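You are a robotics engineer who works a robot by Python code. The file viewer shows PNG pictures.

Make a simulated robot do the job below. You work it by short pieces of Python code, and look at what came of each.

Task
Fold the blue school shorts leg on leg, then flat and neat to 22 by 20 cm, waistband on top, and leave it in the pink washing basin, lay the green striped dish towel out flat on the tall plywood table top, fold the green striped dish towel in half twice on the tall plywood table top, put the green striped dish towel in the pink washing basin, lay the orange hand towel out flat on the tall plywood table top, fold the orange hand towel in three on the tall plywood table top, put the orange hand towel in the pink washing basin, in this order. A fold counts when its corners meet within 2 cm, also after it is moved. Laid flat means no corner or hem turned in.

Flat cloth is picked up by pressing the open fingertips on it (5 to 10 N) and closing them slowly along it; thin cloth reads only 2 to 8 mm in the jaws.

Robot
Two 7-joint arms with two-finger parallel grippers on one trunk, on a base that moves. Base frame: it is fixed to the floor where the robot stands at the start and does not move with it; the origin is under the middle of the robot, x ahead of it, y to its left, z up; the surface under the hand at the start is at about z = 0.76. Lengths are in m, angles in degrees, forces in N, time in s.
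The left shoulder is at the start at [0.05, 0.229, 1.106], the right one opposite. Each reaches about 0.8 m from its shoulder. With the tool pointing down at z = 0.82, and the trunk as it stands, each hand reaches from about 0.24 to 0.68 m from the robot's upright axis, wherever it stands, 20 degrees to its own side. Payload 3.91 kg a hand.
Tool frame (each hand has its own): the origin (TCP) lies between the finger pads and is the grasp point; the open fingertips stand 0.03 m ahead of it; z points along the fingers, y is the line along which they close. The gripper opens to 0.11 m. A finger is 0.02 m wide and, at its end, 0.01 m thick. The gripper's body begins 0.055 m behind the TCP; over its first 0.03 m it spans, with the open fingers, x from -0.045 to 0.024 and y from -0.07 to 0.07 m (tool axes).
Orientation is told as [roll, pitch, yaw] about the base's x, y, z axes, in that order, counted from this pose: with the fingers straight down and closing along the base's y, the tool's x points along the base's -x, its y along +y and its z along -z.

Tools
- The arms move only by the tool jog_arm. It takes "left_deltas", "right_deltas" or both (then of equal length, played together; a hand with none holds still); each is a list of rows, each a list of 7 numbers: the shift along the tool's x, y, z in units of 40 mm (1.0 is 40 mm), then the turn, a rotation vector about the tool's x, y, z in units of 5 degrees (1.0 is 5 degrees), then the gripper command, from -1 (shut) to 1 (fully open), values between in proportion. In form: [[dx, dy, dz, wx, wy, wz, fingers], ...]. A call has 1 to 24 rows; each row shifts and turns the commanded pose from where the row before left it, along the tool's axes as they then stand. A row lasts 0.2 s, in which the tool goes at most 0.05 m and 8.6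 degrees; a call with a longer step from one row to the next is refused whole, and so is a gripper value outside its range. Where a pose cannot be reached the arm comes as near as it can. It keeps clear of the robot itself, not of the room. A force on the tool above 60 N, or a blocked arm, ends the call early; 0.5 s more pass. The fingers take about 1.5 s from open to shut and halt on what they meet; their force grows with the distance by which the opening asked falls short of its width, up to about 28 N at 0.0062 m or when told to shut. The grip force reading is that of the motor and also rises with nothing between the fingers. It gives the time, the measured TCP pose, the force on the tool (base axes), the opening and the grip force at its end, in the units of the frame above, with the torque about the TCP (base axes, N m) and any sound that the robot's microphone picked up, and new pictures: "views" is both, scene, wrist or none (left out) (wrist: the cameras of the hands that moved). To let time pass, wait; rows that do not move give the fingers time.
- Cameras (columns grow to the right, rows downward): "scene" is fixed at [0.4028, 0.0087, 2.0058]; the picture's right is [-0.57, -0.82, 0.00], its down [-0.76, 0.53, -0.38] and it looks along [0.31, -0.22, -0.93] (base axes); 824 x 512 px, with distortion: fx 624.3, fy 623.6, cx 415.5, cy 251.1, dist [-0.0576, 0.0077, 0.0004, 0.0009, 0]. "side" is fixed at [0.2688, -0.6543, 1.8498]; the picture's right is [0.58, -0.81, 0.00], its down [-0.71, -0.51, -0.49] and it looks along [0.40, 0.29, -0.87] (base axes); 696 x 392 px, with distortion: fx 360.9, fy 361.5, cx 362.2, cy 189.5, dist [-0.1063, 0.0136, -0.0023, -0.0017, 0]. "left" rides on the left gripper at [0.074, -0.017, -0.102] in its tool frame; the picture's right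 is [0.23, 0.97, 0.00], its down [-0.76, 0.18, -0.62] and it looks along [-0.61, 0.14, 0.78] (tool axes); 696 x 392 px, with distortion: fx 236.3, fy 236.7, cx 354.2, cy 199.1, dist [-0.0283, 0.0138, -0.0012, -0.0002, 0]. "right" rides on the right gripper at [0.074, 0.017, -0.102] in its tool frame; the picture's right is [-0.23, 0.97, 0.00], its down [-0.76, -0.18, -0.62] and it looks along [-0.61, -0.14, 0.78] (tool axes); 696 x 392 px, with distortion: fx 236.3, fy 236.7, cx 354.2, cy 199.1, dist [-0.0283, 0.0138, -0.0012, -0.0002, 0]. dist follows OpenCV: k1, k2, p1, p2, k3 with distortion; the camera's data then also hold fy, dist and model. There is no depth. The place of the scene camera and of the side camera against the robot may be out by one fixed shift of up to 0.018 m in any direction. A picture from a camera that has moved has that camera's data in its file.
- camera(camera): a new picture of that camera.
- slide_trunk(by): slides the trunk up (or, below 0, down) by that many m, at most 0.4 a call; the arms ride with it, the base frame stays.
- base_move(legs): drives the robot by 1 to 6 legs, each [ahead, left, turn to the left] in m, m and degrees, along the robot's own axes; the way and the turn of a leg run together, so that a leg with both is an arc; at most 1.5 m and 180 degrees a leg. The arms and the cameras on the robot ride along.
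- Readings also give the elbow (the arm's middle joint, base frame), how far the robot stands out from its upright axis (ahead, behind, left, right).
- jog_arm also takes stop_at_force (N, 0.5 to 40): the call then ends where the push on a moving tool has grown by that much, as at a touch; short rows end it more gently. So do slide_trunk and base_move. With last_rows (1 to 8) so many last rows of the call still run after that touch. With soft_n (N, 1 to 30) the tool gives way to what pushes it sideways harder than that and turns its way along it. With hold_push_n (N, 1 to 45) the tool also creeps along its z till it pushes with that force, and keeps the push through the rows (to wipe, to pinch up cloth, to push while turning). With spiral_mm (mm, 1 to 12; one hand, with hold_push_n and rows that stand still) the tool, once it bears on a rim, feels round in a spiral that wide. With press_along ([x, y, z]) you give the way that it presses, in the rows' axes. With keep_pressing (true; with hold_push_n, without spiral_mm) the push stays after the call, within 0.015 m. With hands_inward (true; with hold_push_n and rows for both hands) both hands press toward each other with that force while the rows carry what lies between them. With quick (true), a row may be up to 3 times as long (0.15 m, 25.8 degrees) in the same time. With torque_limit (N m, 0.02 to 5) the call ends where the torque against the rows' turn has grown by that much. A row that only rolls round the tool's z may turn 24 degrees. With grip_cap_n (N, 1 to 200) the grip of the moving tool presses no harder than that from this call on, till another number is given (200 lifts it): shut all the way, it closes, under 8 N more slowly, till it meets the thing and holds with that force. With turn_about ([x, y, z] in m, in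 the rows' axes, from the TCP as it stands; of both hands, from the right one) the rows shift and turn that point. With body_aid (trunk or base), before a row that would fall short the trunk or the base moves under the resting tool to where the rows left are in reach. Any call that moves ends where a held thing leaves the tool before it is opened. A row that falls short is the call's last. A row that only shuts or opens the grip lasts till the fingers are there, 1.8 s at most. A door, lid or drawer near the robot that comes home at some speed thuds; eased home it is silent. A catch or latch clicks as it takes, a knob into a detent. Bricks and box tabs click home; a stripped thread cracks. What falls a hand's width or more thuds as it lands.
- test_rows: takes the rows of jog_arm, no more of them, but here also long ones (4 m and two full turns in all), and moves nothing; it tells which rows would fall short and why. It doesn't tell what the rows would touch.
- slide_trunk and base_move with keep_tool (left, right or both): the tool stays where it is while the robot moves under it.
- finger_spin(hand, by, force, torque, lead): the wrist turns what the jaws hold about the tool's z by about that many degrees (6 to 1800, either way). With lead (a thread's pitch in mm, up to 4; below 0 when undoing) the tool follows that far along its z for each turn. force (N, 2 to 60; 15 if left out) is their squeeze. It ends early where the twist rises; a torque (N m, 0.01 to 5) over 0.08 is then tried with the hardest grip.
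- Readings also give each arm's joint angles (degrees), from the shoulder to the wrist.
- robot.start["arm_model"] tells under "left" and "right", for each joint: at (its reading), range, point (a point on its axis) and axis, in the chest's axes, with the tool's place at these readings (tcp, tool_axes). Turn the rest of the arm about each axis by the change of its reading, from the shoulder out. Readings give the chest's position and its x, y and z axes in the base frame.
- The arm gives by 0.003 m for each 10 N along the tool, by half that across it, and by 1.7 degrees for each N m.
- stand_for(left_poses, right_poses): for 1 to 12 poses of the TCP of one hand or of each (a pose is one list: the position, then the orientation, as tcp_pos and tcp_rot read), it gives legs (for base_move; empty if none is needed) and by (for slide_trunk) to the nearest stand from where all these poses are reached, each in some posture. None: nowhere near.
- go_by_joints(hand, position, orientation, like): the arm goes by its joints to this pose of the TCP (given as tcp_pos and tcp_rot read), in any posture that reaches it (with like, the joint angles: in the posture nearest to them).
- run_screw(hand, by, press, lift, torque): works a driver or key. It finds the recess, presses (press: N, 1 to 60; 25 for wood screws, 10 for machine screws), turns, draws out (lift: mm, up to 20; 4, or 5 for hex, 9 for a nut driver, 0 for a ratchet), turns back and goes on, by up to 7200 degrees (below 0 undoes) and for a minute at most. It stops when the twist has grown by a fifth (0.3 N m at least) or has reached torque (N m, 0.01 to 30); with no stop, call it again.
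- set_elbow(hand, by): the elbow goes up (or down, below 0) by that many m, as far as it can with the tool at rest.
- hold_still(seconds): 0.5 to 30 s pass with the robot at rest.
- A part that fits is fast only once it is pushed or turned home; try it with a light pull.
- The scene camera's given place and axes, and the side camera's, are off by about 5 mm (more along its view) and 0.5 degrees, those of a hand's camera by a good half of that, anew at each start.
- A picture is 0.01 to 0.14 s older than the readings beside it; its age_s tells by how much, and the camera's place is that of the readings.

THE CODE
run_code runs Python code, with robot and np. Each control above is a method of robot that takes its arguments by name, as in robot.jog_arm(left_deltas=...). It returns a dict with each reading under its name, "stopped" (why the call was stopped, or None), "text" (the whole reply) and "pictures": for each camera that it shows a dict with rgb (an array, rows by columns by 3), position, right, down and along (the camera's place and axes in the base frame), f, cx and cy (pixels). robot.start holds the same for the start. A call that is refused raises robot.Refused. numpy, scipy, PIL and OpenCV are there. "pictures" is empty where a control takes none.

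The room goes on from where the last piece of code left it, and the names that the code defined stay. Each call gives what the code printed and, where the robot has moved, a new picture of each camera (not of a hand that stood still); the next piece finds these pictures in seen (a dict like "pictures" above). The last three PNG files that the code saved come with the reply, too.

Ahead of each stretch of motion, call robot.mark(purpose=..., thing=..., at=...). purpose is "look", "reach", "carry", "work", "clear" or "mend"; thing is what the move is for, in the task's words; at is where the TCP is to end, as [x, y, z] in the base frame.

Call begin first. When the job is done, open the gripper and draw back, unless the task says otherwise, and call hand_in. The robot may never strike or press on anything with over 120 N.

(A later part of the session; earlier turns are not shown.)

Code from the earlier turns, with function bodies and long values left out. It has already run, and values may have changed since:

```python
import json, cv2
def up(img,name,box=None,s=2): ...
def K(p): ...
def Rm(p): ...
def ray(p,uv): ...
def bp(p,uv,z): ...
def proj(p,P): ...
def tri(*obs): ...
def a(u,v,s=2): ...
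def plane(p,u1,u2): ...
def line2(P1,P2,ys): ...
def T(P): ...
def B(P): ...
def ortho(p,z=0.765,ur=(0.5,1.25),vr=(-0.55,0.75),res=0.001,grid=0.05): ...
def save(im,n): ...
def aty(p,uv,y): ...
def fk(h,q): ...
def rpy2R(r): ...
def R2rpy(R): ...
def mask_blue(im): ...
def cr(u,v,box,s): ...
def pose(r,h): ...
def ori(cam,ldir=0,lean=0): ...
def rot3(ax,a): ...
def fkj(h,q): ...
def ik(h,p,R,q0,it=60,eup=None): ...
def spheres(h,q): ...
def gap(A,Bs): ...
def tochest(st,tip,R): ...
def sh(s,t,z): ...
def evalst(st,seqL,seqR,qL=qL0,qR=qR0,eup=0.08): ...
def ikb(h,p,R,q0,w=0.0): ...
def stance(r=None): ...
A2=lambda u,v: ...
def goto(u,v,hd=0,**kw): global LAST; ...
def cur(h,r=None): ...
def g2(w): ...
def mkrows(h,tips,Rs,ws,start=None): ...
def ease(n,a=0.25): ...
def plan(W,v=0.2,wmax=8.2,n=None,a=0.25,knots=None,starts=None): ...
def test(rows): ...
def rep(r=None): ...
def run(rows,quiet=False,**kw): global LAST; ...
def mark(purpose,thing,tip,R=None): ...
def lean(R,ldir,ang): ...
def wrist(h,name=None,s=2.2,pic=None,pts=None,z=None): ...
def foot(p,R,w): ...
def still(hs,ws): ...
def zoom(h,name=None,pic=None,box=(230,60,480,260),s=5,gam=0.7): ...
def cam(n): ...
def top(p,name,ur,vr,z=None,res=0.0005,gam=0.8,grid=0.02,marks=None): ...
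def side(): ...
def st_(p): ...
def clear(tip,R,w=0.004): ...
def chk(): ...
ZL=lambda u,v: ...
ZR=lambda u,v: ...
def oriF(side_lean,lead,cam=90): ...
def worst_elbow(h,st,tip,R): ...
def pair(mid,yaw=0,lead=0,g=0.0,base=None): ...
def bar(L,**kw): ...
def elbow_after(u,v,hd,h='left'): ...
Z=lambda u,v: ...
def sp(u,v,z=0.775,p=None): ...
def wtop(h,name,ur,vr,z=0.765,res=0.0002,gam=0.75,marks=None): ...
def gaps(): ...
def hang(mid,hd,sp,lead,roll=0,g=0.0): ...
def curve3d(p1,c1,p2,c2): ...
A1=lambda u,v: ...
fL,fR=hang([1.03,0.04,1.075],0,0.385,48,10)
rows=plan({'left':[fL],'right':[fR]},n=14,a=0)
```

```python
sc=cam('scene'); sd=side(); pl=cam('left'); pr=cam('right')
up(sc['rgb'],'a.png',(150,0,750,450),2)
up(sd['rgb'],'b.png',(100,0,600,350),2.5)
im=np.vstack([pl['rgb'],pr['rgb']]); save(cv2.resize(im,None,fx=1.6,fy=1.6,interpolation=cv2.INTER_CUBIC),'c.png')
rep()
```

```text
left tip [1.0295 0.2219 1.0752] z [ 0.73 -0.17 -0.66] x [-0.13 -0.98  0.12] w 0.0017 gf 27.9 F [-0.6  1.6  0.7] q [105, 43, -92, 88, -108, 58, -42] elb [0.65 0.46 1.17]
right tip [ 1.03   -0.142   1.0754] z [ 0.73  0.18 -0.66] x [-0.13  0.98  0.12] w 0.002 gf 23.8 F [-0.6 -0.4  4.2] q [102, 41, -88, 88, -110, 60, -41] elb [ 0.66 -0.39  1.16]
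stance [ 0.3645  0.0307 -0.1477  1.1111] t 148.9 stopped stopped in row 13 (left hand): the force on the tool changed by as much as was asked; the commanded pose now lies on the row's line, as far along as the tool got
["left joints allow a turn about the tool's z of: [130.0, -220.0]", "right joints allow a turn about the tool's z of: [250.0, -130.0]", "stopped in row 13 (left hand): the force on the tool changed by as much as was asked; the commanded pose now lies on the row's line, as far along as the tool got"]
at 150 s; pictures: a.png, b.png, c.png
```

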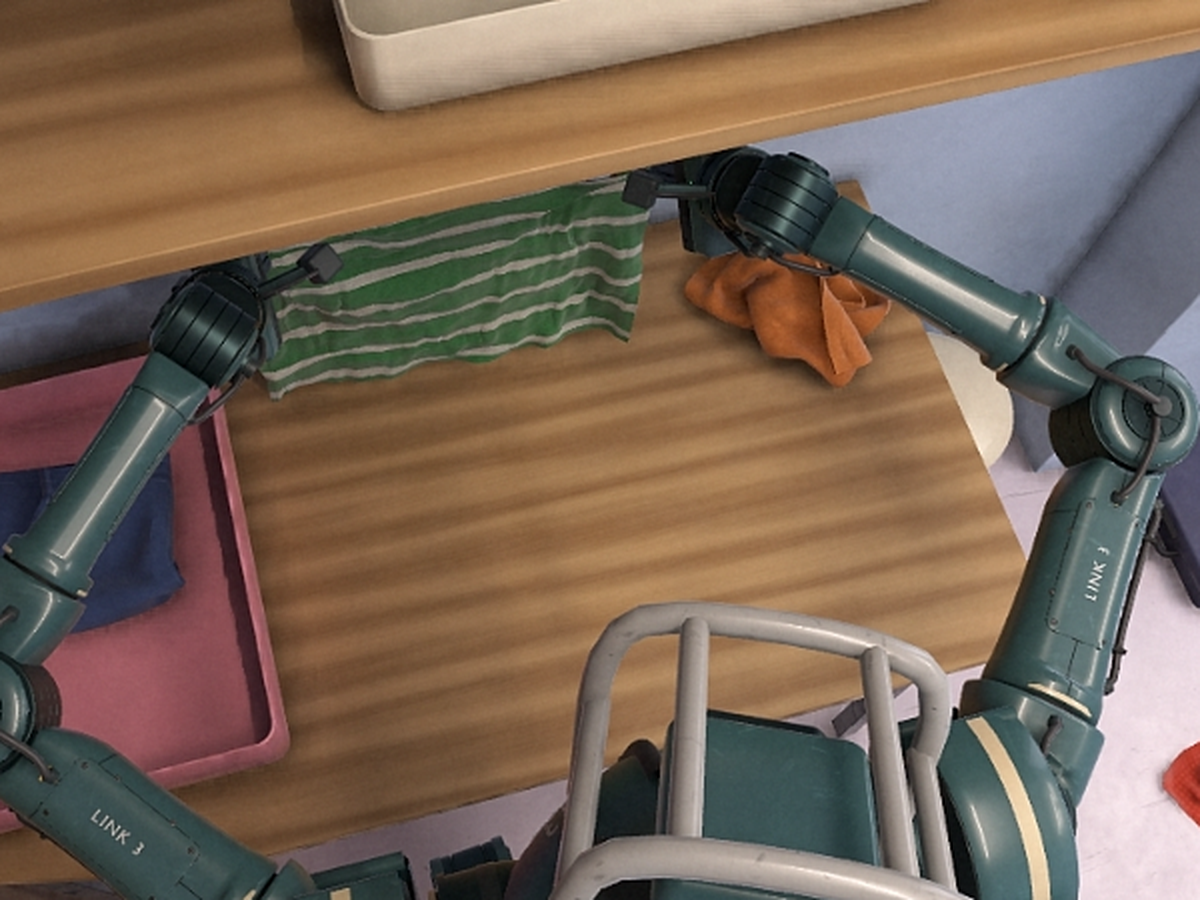

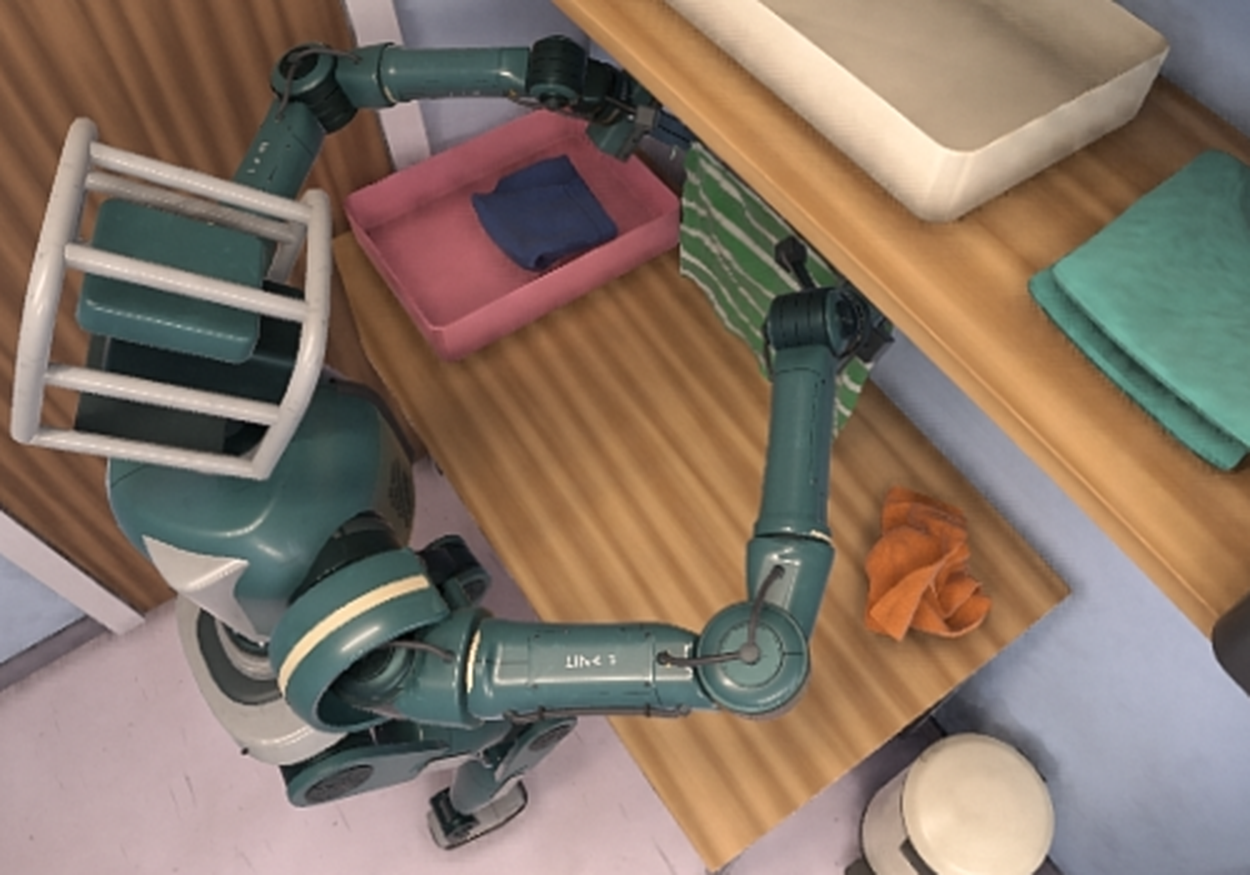

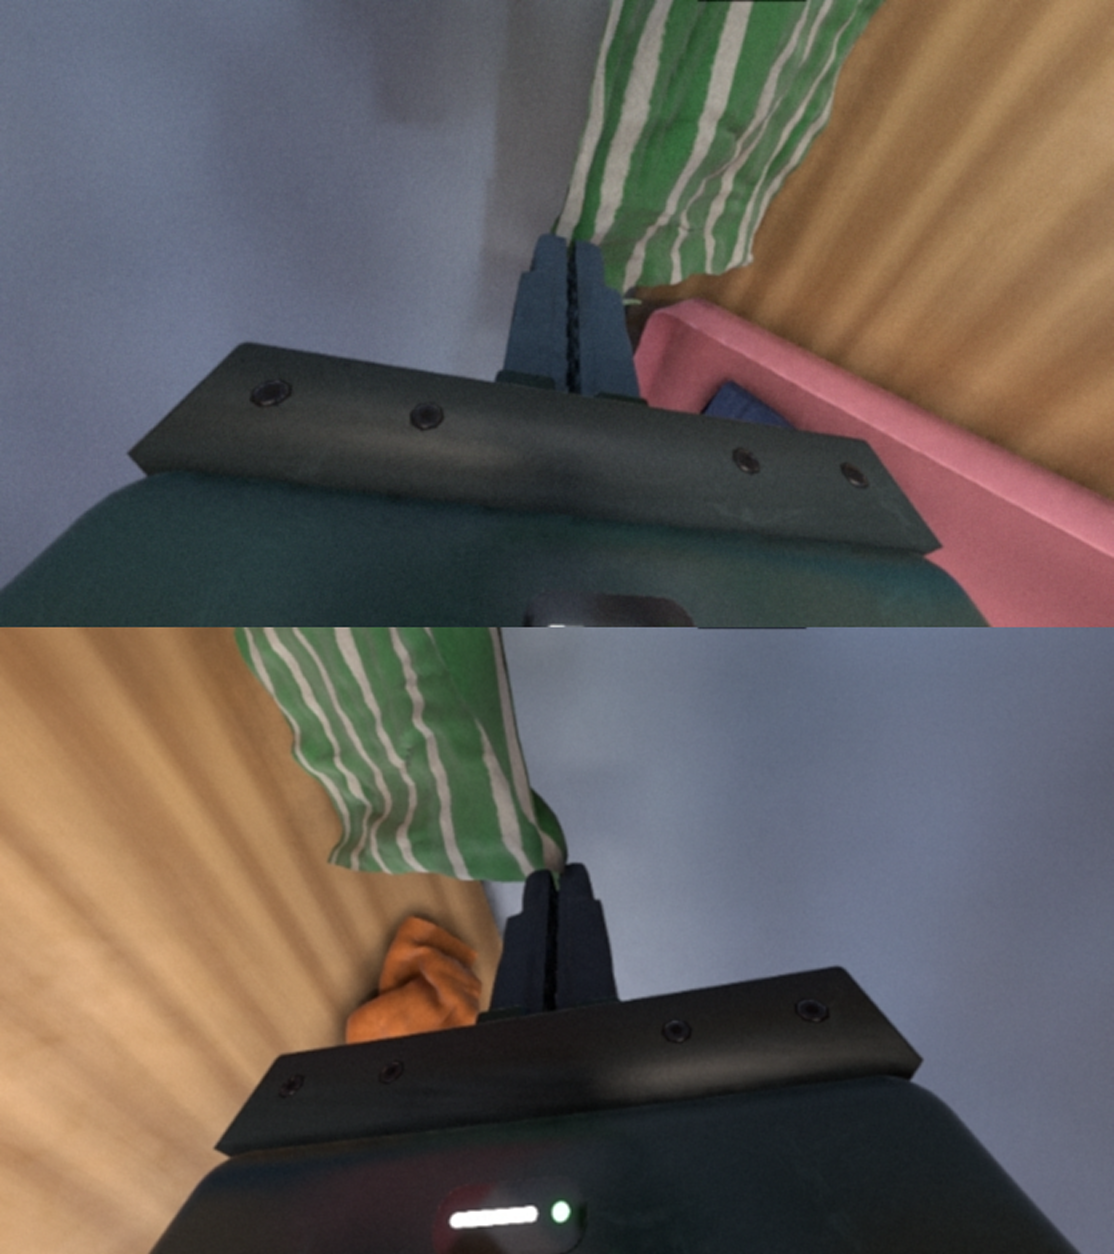

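```python
zoom('right',name='a.png',pic=pr,box=(130,0,420,220),s=4.5,gam=0.7)
zoom('left',name='b.png',pic=pl,box=(300,0,590,220),s=4.5,gam=0.7)
up(sc['rgb'],'c.png',(260,60,500,220),5)
```

```text
at 150 s; pictures: a.png, b.png, c.png
```

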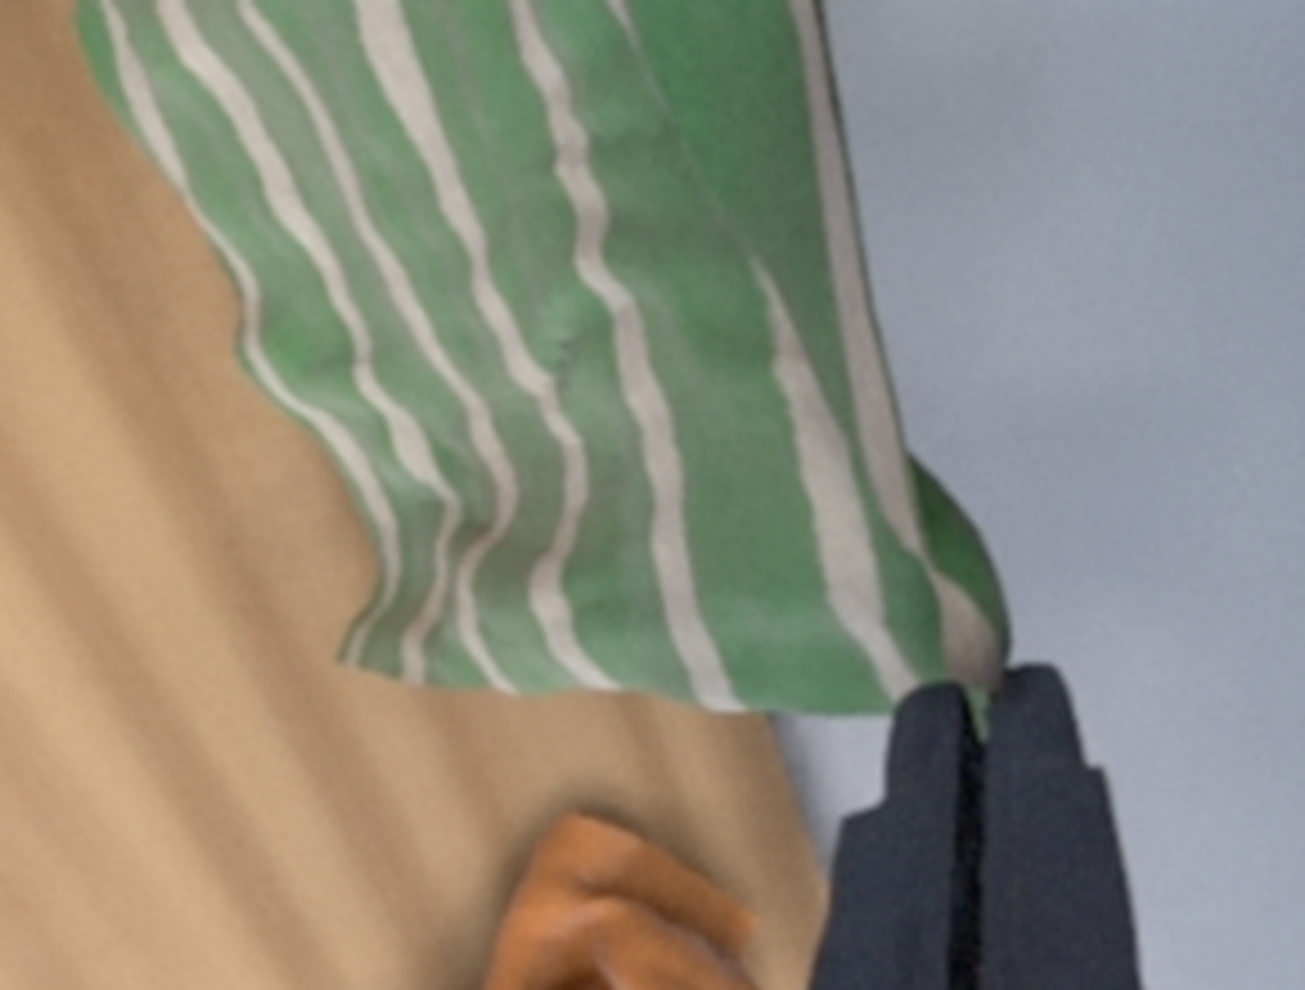

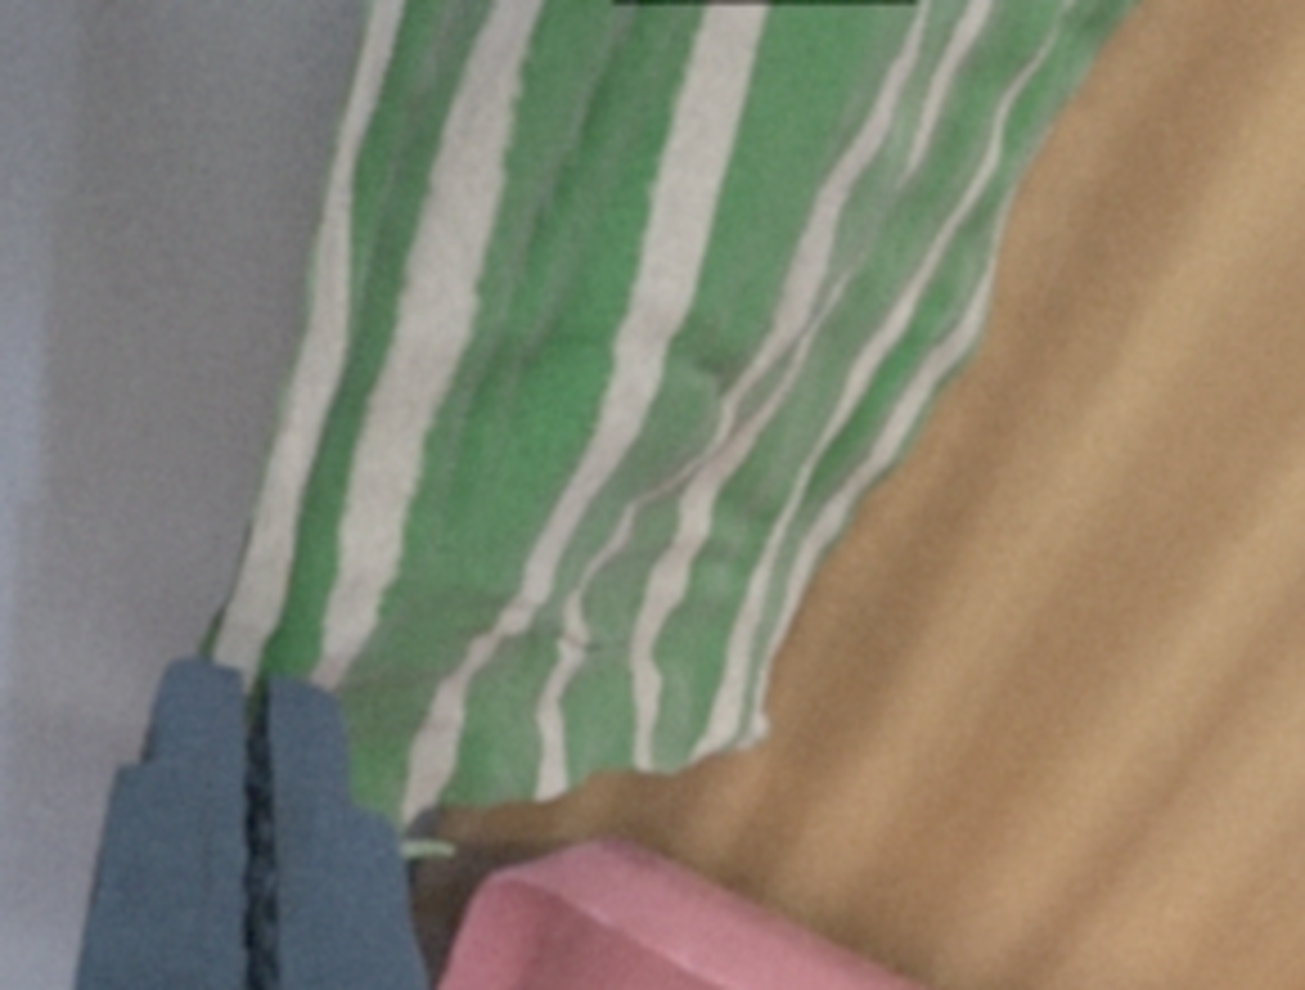

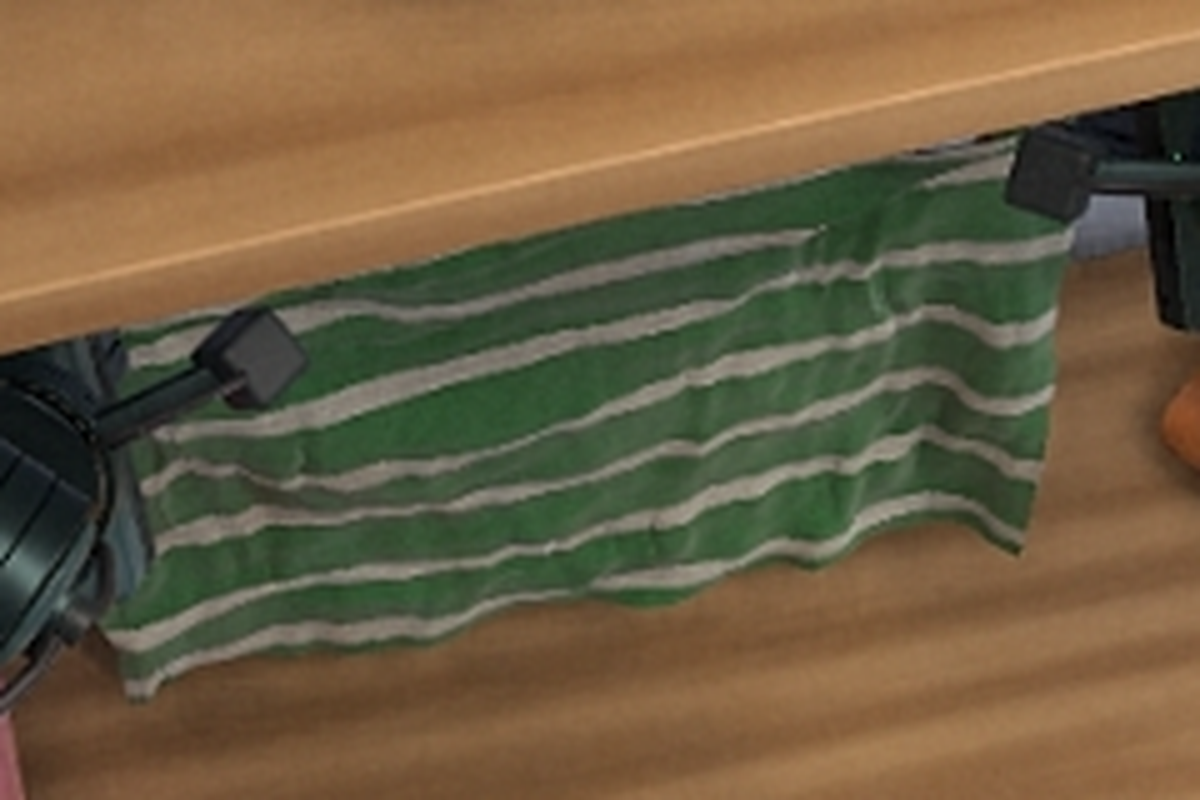

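```python
X,e=tri((sc,(260+1022/5,60+553/5)),(pr,(130+338/4.5,662/4.5))); print('BR',T(X),e)
X,e=tri((sc,(260+128/5,60+698/5)),(pl,(300+765/4.5,738/4.5))); print('BL',T(X),e)
def H(u,z,lead,roll=10,spc=0.364,g=0.0,v=0.04): return hang([u,v,z],0,spc,lead,roll,g)
wp=[H(1.075,1.062,48),H(1.05,1.025,48),H(0.96,0.975,46),H(0.87,0.90,43),H(0.80,0.83,40,spc=0.363),H(0.76,0.79,38,spc=0.362)]
rows=plan({'left':[w[0] for w in wp],'right':[w[1] for w in wp]},v=0.12); test(rows); chk(); gaps()
```

```text
BR [ 1.0088 -0.1339  0.8045] [0.0002, 0.0002]
BL [1.0437 0.2569 0.7938] [0.0036, 0.0036]
22 rows: every row is in reach
left body over table 0.047 to basin 0.018 top 1.279
right body over table 0.047 to basin 0.385 top 1.28
gap min 0.2 ik err 0.001 end q [  48.   66.  -83.  137. -161.   62.   -9.] [  34.   60.  -68.  137. -161.   69.  -16.]
at 150 s; pictures: scene, side
```

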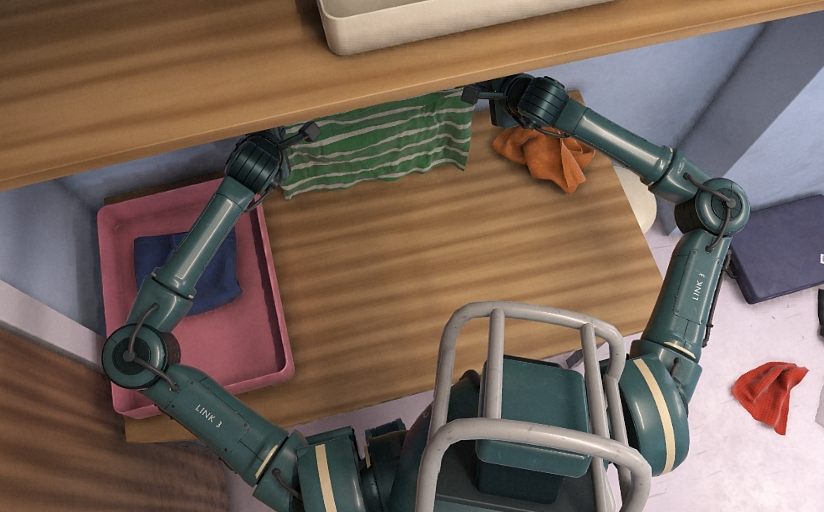

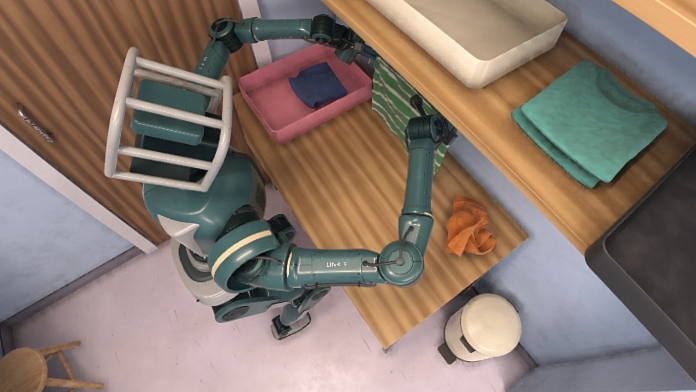

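```python
wp=[H(1.082,1.065,48,v=0.035),H(1.06,1.028,48,v=0.03),H(0.97,0.975,47,v=0.026),H(0.88,0.90,45,v=0.025),H(0.81,0.83,43,spc=0.363,v=0.025),H(0.77,0.787,42,spc=0.363,v=0.025)]
rows=plan({'left':[w[0] for w in wp],'right':[w[1] for w in wp]},v=0.12); r=test(rows); chk()
if 'every row' in r['text']:
    mark('work','green striped dish towel',wp[-1][0][0],wp[-1][0][1]); run(rows)
    sc=cam('scene'); top(sc,'a.png',(0.68,1.16),(-0.26,0.32),res=0.0005)
```

```text
25 rows: left hand would fall short: row 24 (row 24: joint 5 at its end (1 is at the shoulder); short by 0.007 m and 1.0 degrees; another posture of the arm reaches the last pose; with body_aid the robot looks for a place from which the rows are in reach)
right hand would fall short: row 23 (row 23: joint 5 at its end (1 is at the shoulder); short by 0.007 m and 0.0 degrees; another posture of the arm reaches the last pose; with body_aid the robot looks for a place from which the rows are in reach)
left body over table 0.037 to basin 0.024 top 1.28
right body over table 0.037 to basin 0.4 top 1.28
at 150 s; pictures: scene, side
```

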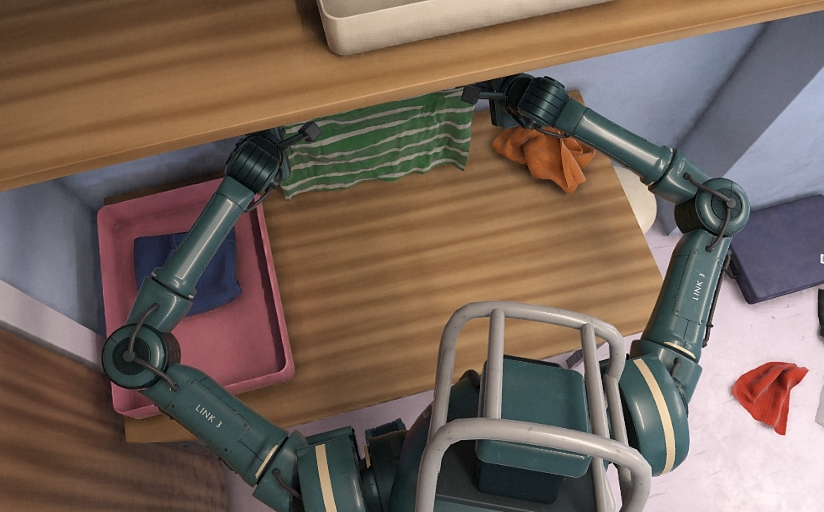

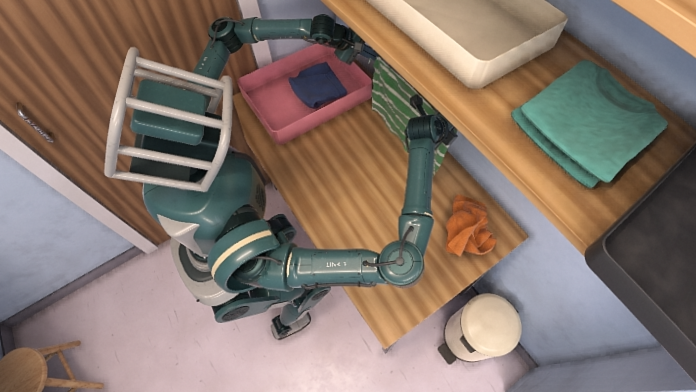

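```python
for ld,rl in[(38,10),(35,10),(35,5),(32,10)]:
    wp=[H(1.082,1.065,48,v=0.035),H(1.06,1.028,48,v=0.03),H(0.97,0.975,46,v=0.026),H(0.88,0.90,42,v=0.025),H(0.81,0.83,ld+2,rl,spc=0.363,v=0.025),H(0.77,0.782,ld,rl,spc=0.363,v=0.025),H(0.73,0.785,ld-2,rl,spc=0.363,v=0.025,g=0.03),H(0.73,0.85,ld-10,rl,spc=0.38,v=0.025,g=0.03)]
    rows=plan({'left':[w[0] for w in wp],'right':[w[1] for w in wp]},v=0.16); print(ld,rl); r=test(rows); chk()
```

```text
38 10
22 rows: left hand would fall short: row 22 (row 22: joint 4 at its end (1 is at the shoulder); short by 0.013 m and 1.0 degrees; the last pose is in reach with the trunk moved by 0.05 m; with body_aid the robot looks for a place from which the rows are in reach)
left body over table 0.04 to basin 0.025 top 1.279
right body over table 0.04 to basin 0.4 top 1.28
35 10
22 rows: every row is in reach
left body over table 0.045 to basin 0.027 top 1.279
right body over table 0.045 to basin 0.4 top 1.28
35 5
22 rows: every row is in reach
left body over table 0.049 to basin 0.038 top 1.279
right body over table 0.049 to basin 0.389 top 1.28
32 10
22 rows: every row is in reach
left body over table 0.05 to basin 0.029 top 1.279
right body over table 0.05 to basin 0.4 top 1.28
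at 150 s; pictures: scene, side
```

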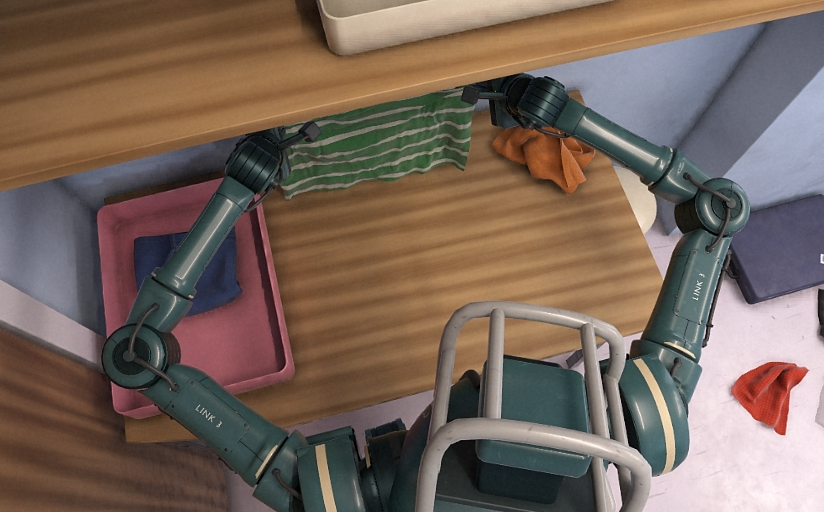

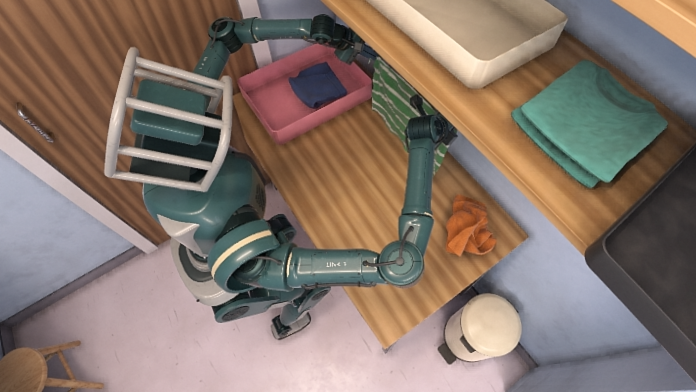

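```python
wp=[H(1.082,1.065,48,v=0.035),H(1.06,1.028,48,v=0.03),H(0.97,0.975,46,v=0.026),H(0.88,0.90,42,v=0.025),H(0.815,0.83,38,spc=0.363,v=0.025),H(0.775,0.785,36,spc=0.363,v=0.025)]
rows=plan({'left':[w[0] for w in wp],'right':[w[1] for w in wp]},v=0.125); r=test(rows); chk()
if 'every row' in r['text']:
    mark('work','green striped dish towel',wp[-1][0][0],wp[-1][0][1]); run(rows)
    sc=cam('scene'); top(sc,'a.png',(0.68,1.16),(-0.26,0.32),res=0.0005)
```

```text
22 rows: every row is in reach
left body over table 0.045 to basin 0.027 top 1.28
right body over table 0.045 to basin 0.4 top 1.28
left tip [0.7741 0.2093 0.7858] z [ 0.58 -0.17 -0.8 ] x [-0.11 -0.99  0.13] w 0.0017 gf 27.9 F [-0.5  1.2  0.9] q [73, 61, -108, 134, -157, 60, 0] elb [0.57 0.52 1.06]
right tip [ 0.7743 -0.1564  0.7842] z [ 0.58  0.16 -0.8 ] x [-0.1   0.99  0.13] w 0.002 gf 23.8 F [0.5 0.1 3.2] q [70, 63, -104, 134, -157, 60, -2] elb [ 0.56 -0.47  1.05]
stance [ 0.3645  0.0307 -0.1477  1.1107] t 154.6 stopped None
["left joints allow a turn about the tool's z of: [200.0, -240.0]", "right joints allow a turn about the tool's z of: [240.0, -200.0]"]
at 155 s; pictures: scene, right, left, side, a.png
```

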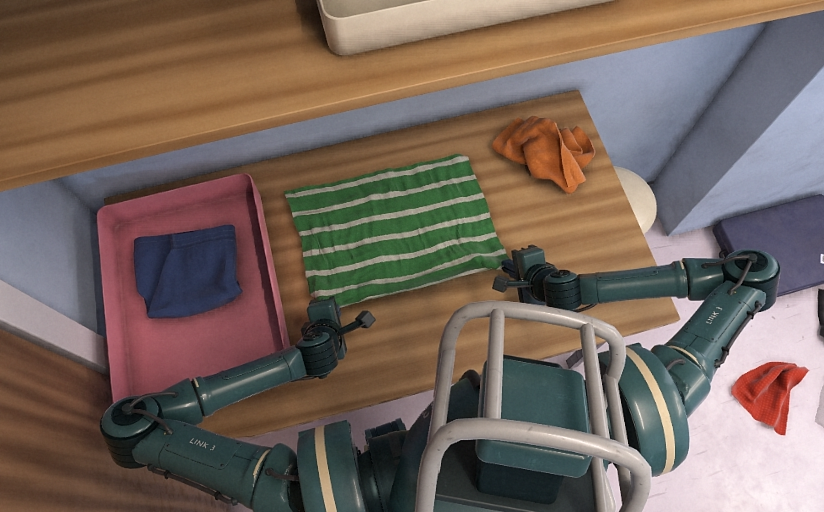

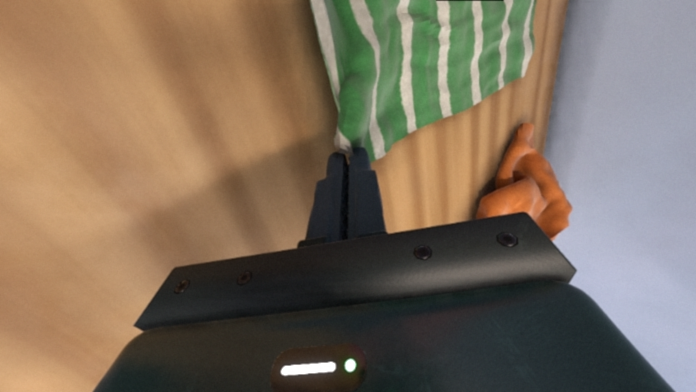

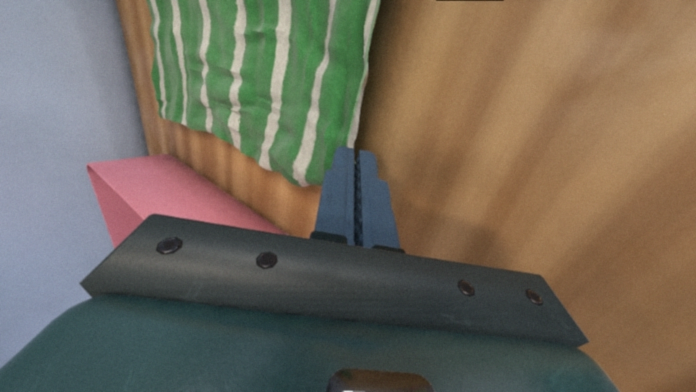

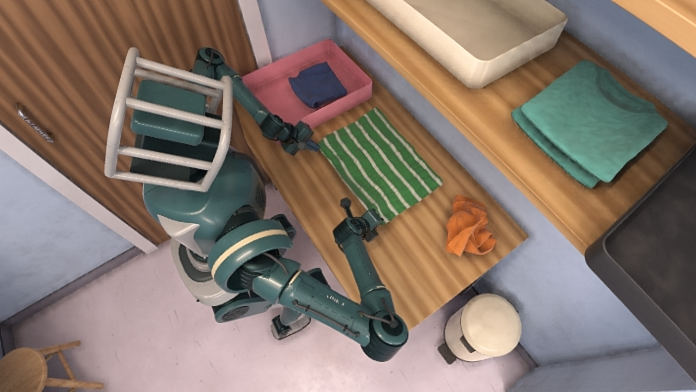

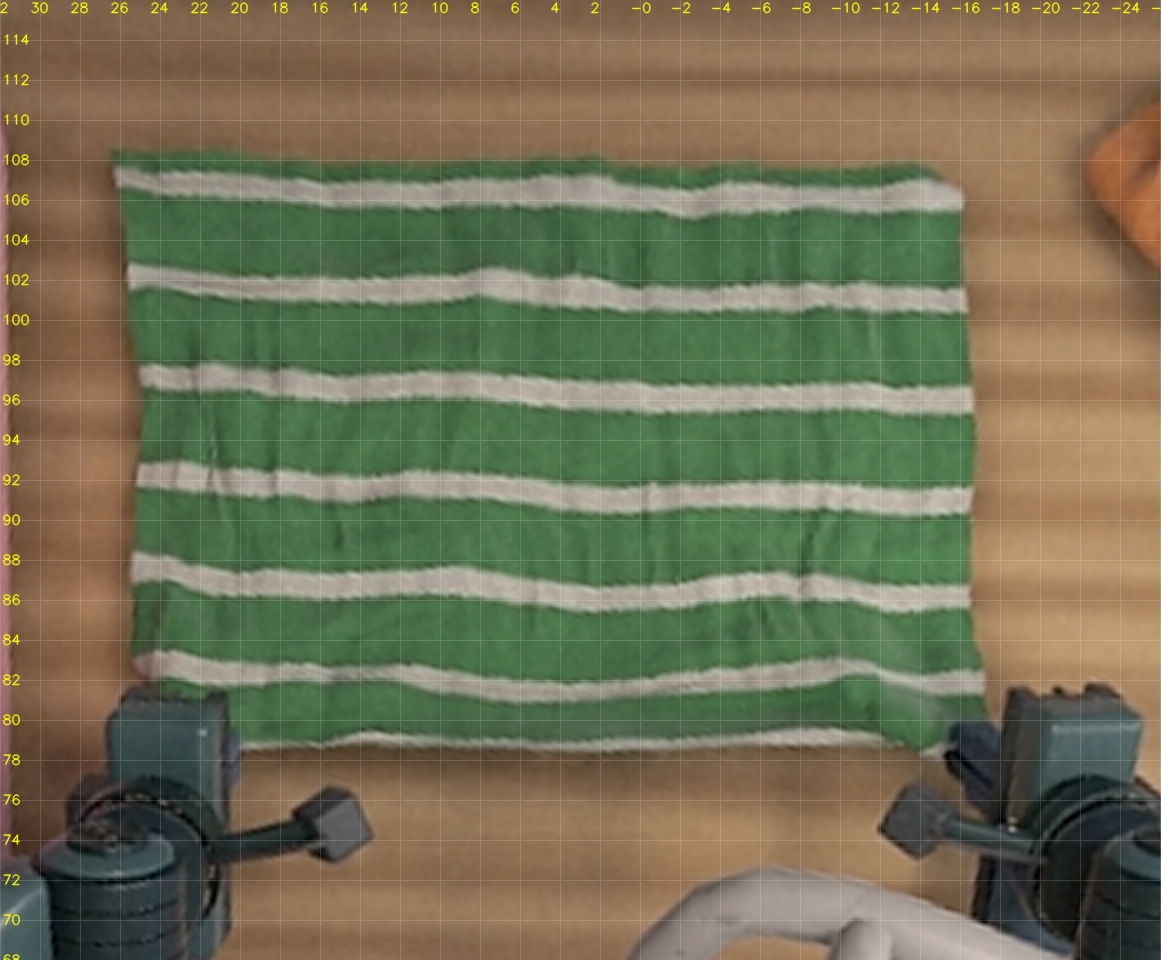

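```python
sd=side(); pr=cam('right'); pl=cam('left')
a=top(sc,None,(1.0,1.12),(-0.22,-0.08),res=0.0002,grid=0.01); b=top(sd,None,(1.0,1.12),(-0.22,-0.08),res=0.0002,grid=0.01)
save(np.hstack([a,b]),'a.png')
zoom('right',name='b.png',pic=pr,box=(290,0,560,190),s=5,gam=0.7)
zoom('left',name='c.png',pic=pl,box=(130,0,420,210),s=4.5,gam=0.7)
```

```text
at 155 s; pictures: a.png, b.png, c.png
```

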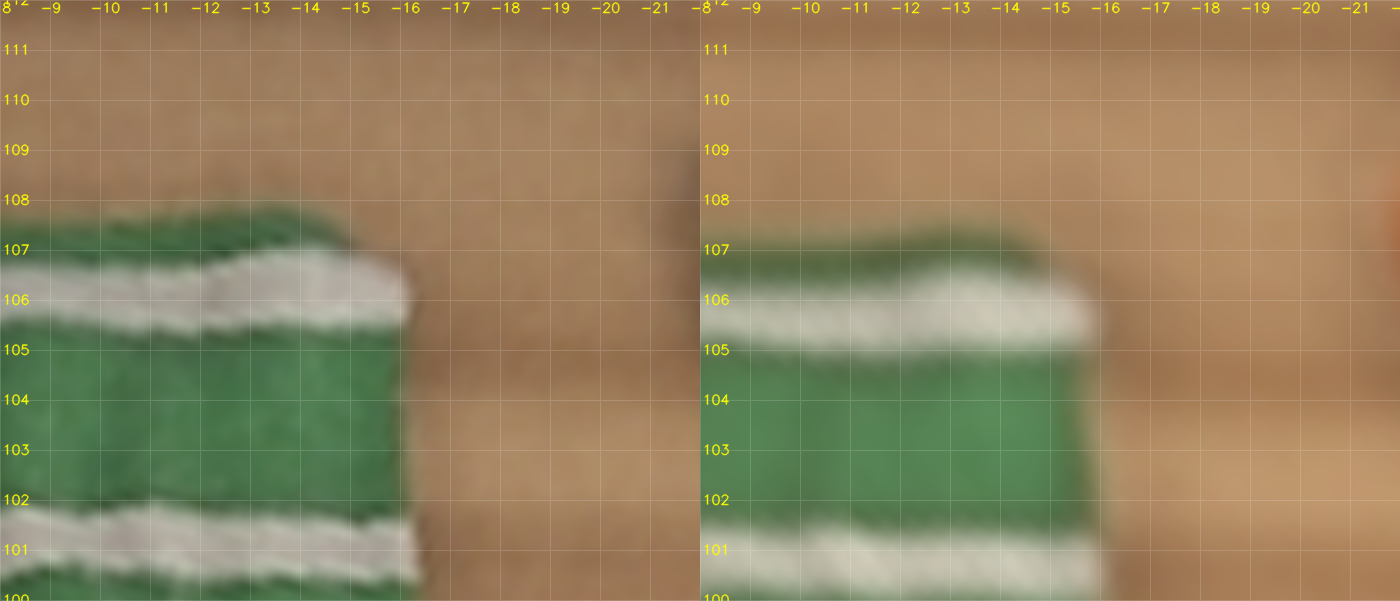

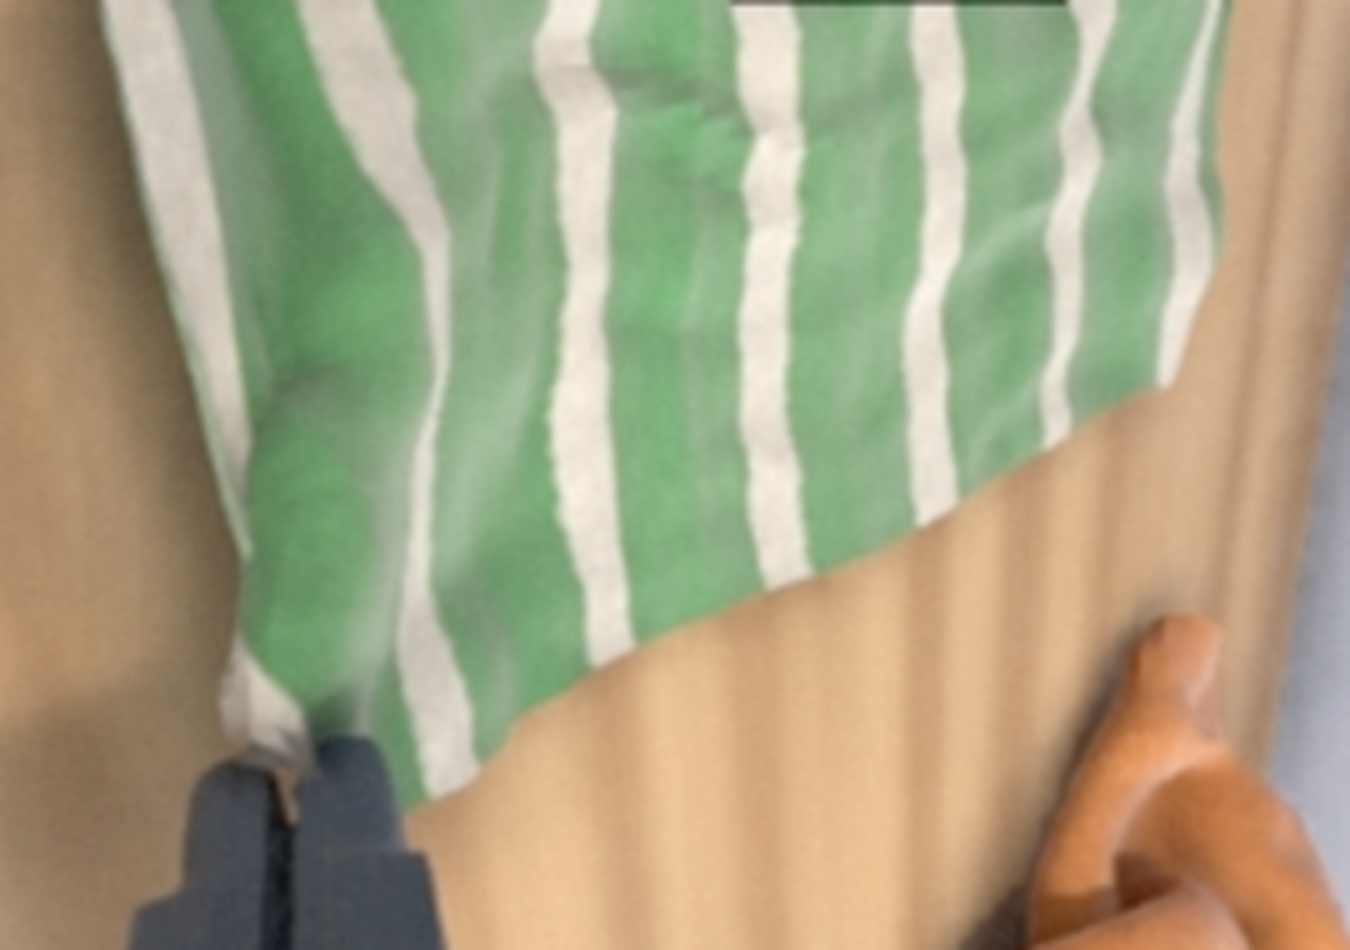

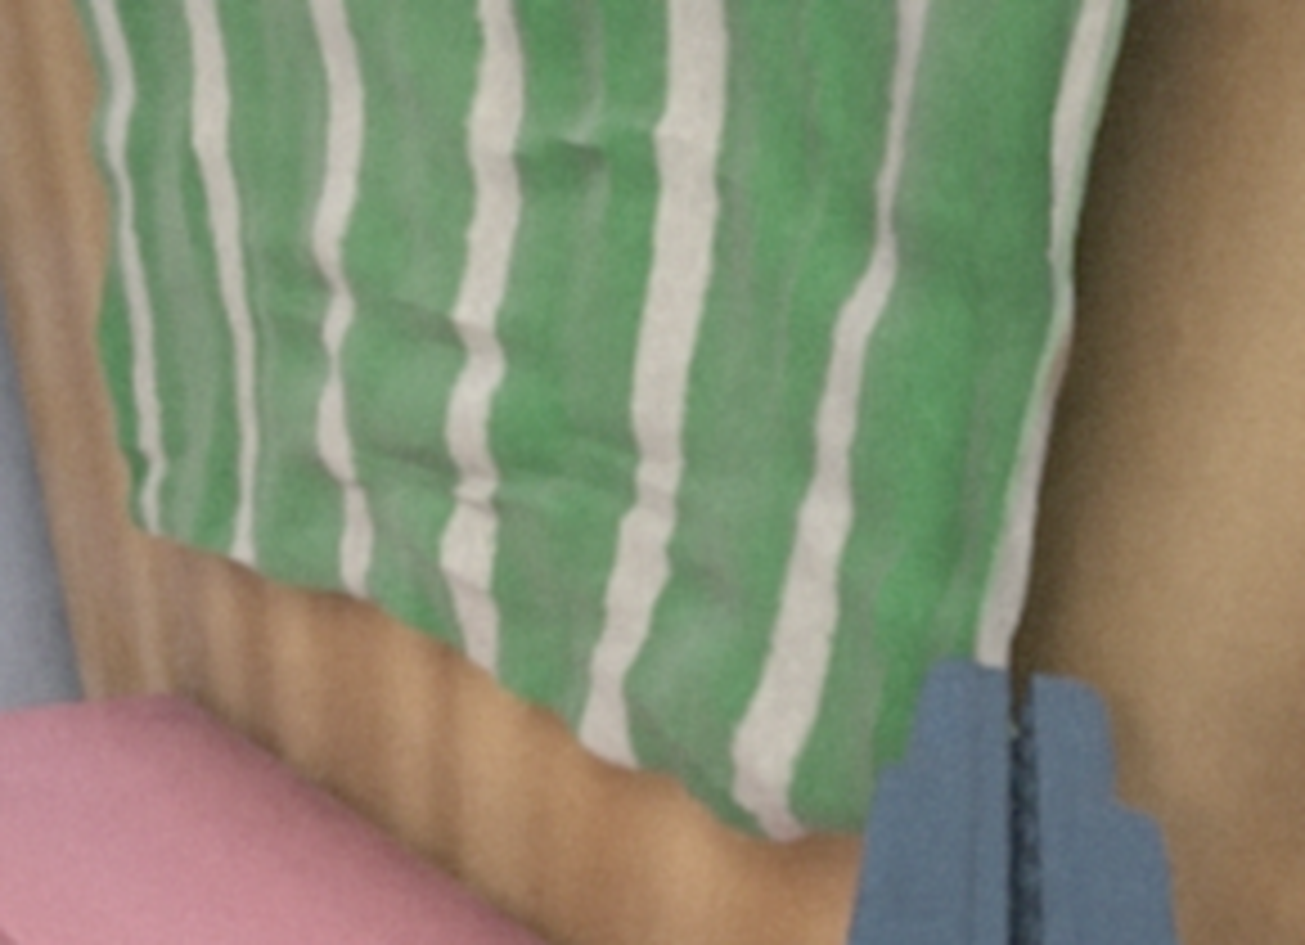

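```python
wp=[H(0.755,0.778,35,8,spc=0.363,v=0.027),H(0.738,0.773,34,6,spc=0.362,v=0.028)]
rows=plan({'left':[w[0] for w in wp],'right':[w[1] for w in wp]},v=0.06); r=test(rows); chk()
if 'every row' in r['text']:
    mark('work','green striped dish towel',wp[-1][0][0],wp[-1][0][1]); run(rows)
    sc=cam('scene'); top(sc,'a.png',(0.68,1.16),(-0.26,0.32),res=0.0005)
    pr=zoom('right',name='b.png',box=(290,0,560,190),s=5,gam=0.7)
    pl=zoom('left',name='c.png',box=(130,0,420,210),s=4.5,gam=0.7)
```

```text
4 rows: every row is in reach
left body over table 0.04 to basin 0.026 top 1.018
right body over table 0.04 to basin 0.388 top 1.017
left tip [0.7384 0.2087 0.7738] z [ 0.56 -0.1  -0.82] x [-0.06 -0.99  0.09] w 0.0017 gf 27.8 F [-0.8  1.8  0.5] q [71, 59, -110, 138, -161, 69, 6] elb [0.58 0.52 1.05]
right tip [ 0.7387 -0.1528  0.7741] z [ 0.56  0.11 -0.82] x [-0.06  0.99  0.09] w 0.002 gf 23.7 F [-0.1 -0.6  3.2] q [67, 61, -105, 138, -161, 68, 2] elb [ 0.56 -0.46  1.04]
stance [ 0.3646  0.0306 -0.1477  1.1106] t 155.9 stopped None
["left joints allow a turn about the tool's z of: [200.0, -200.0]", "right joints allow a turn about the tool's z of: [210.0, -200.0]"]
at 156 s; pictures: scene, right, left, side, a.png, b.png, c.png
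```

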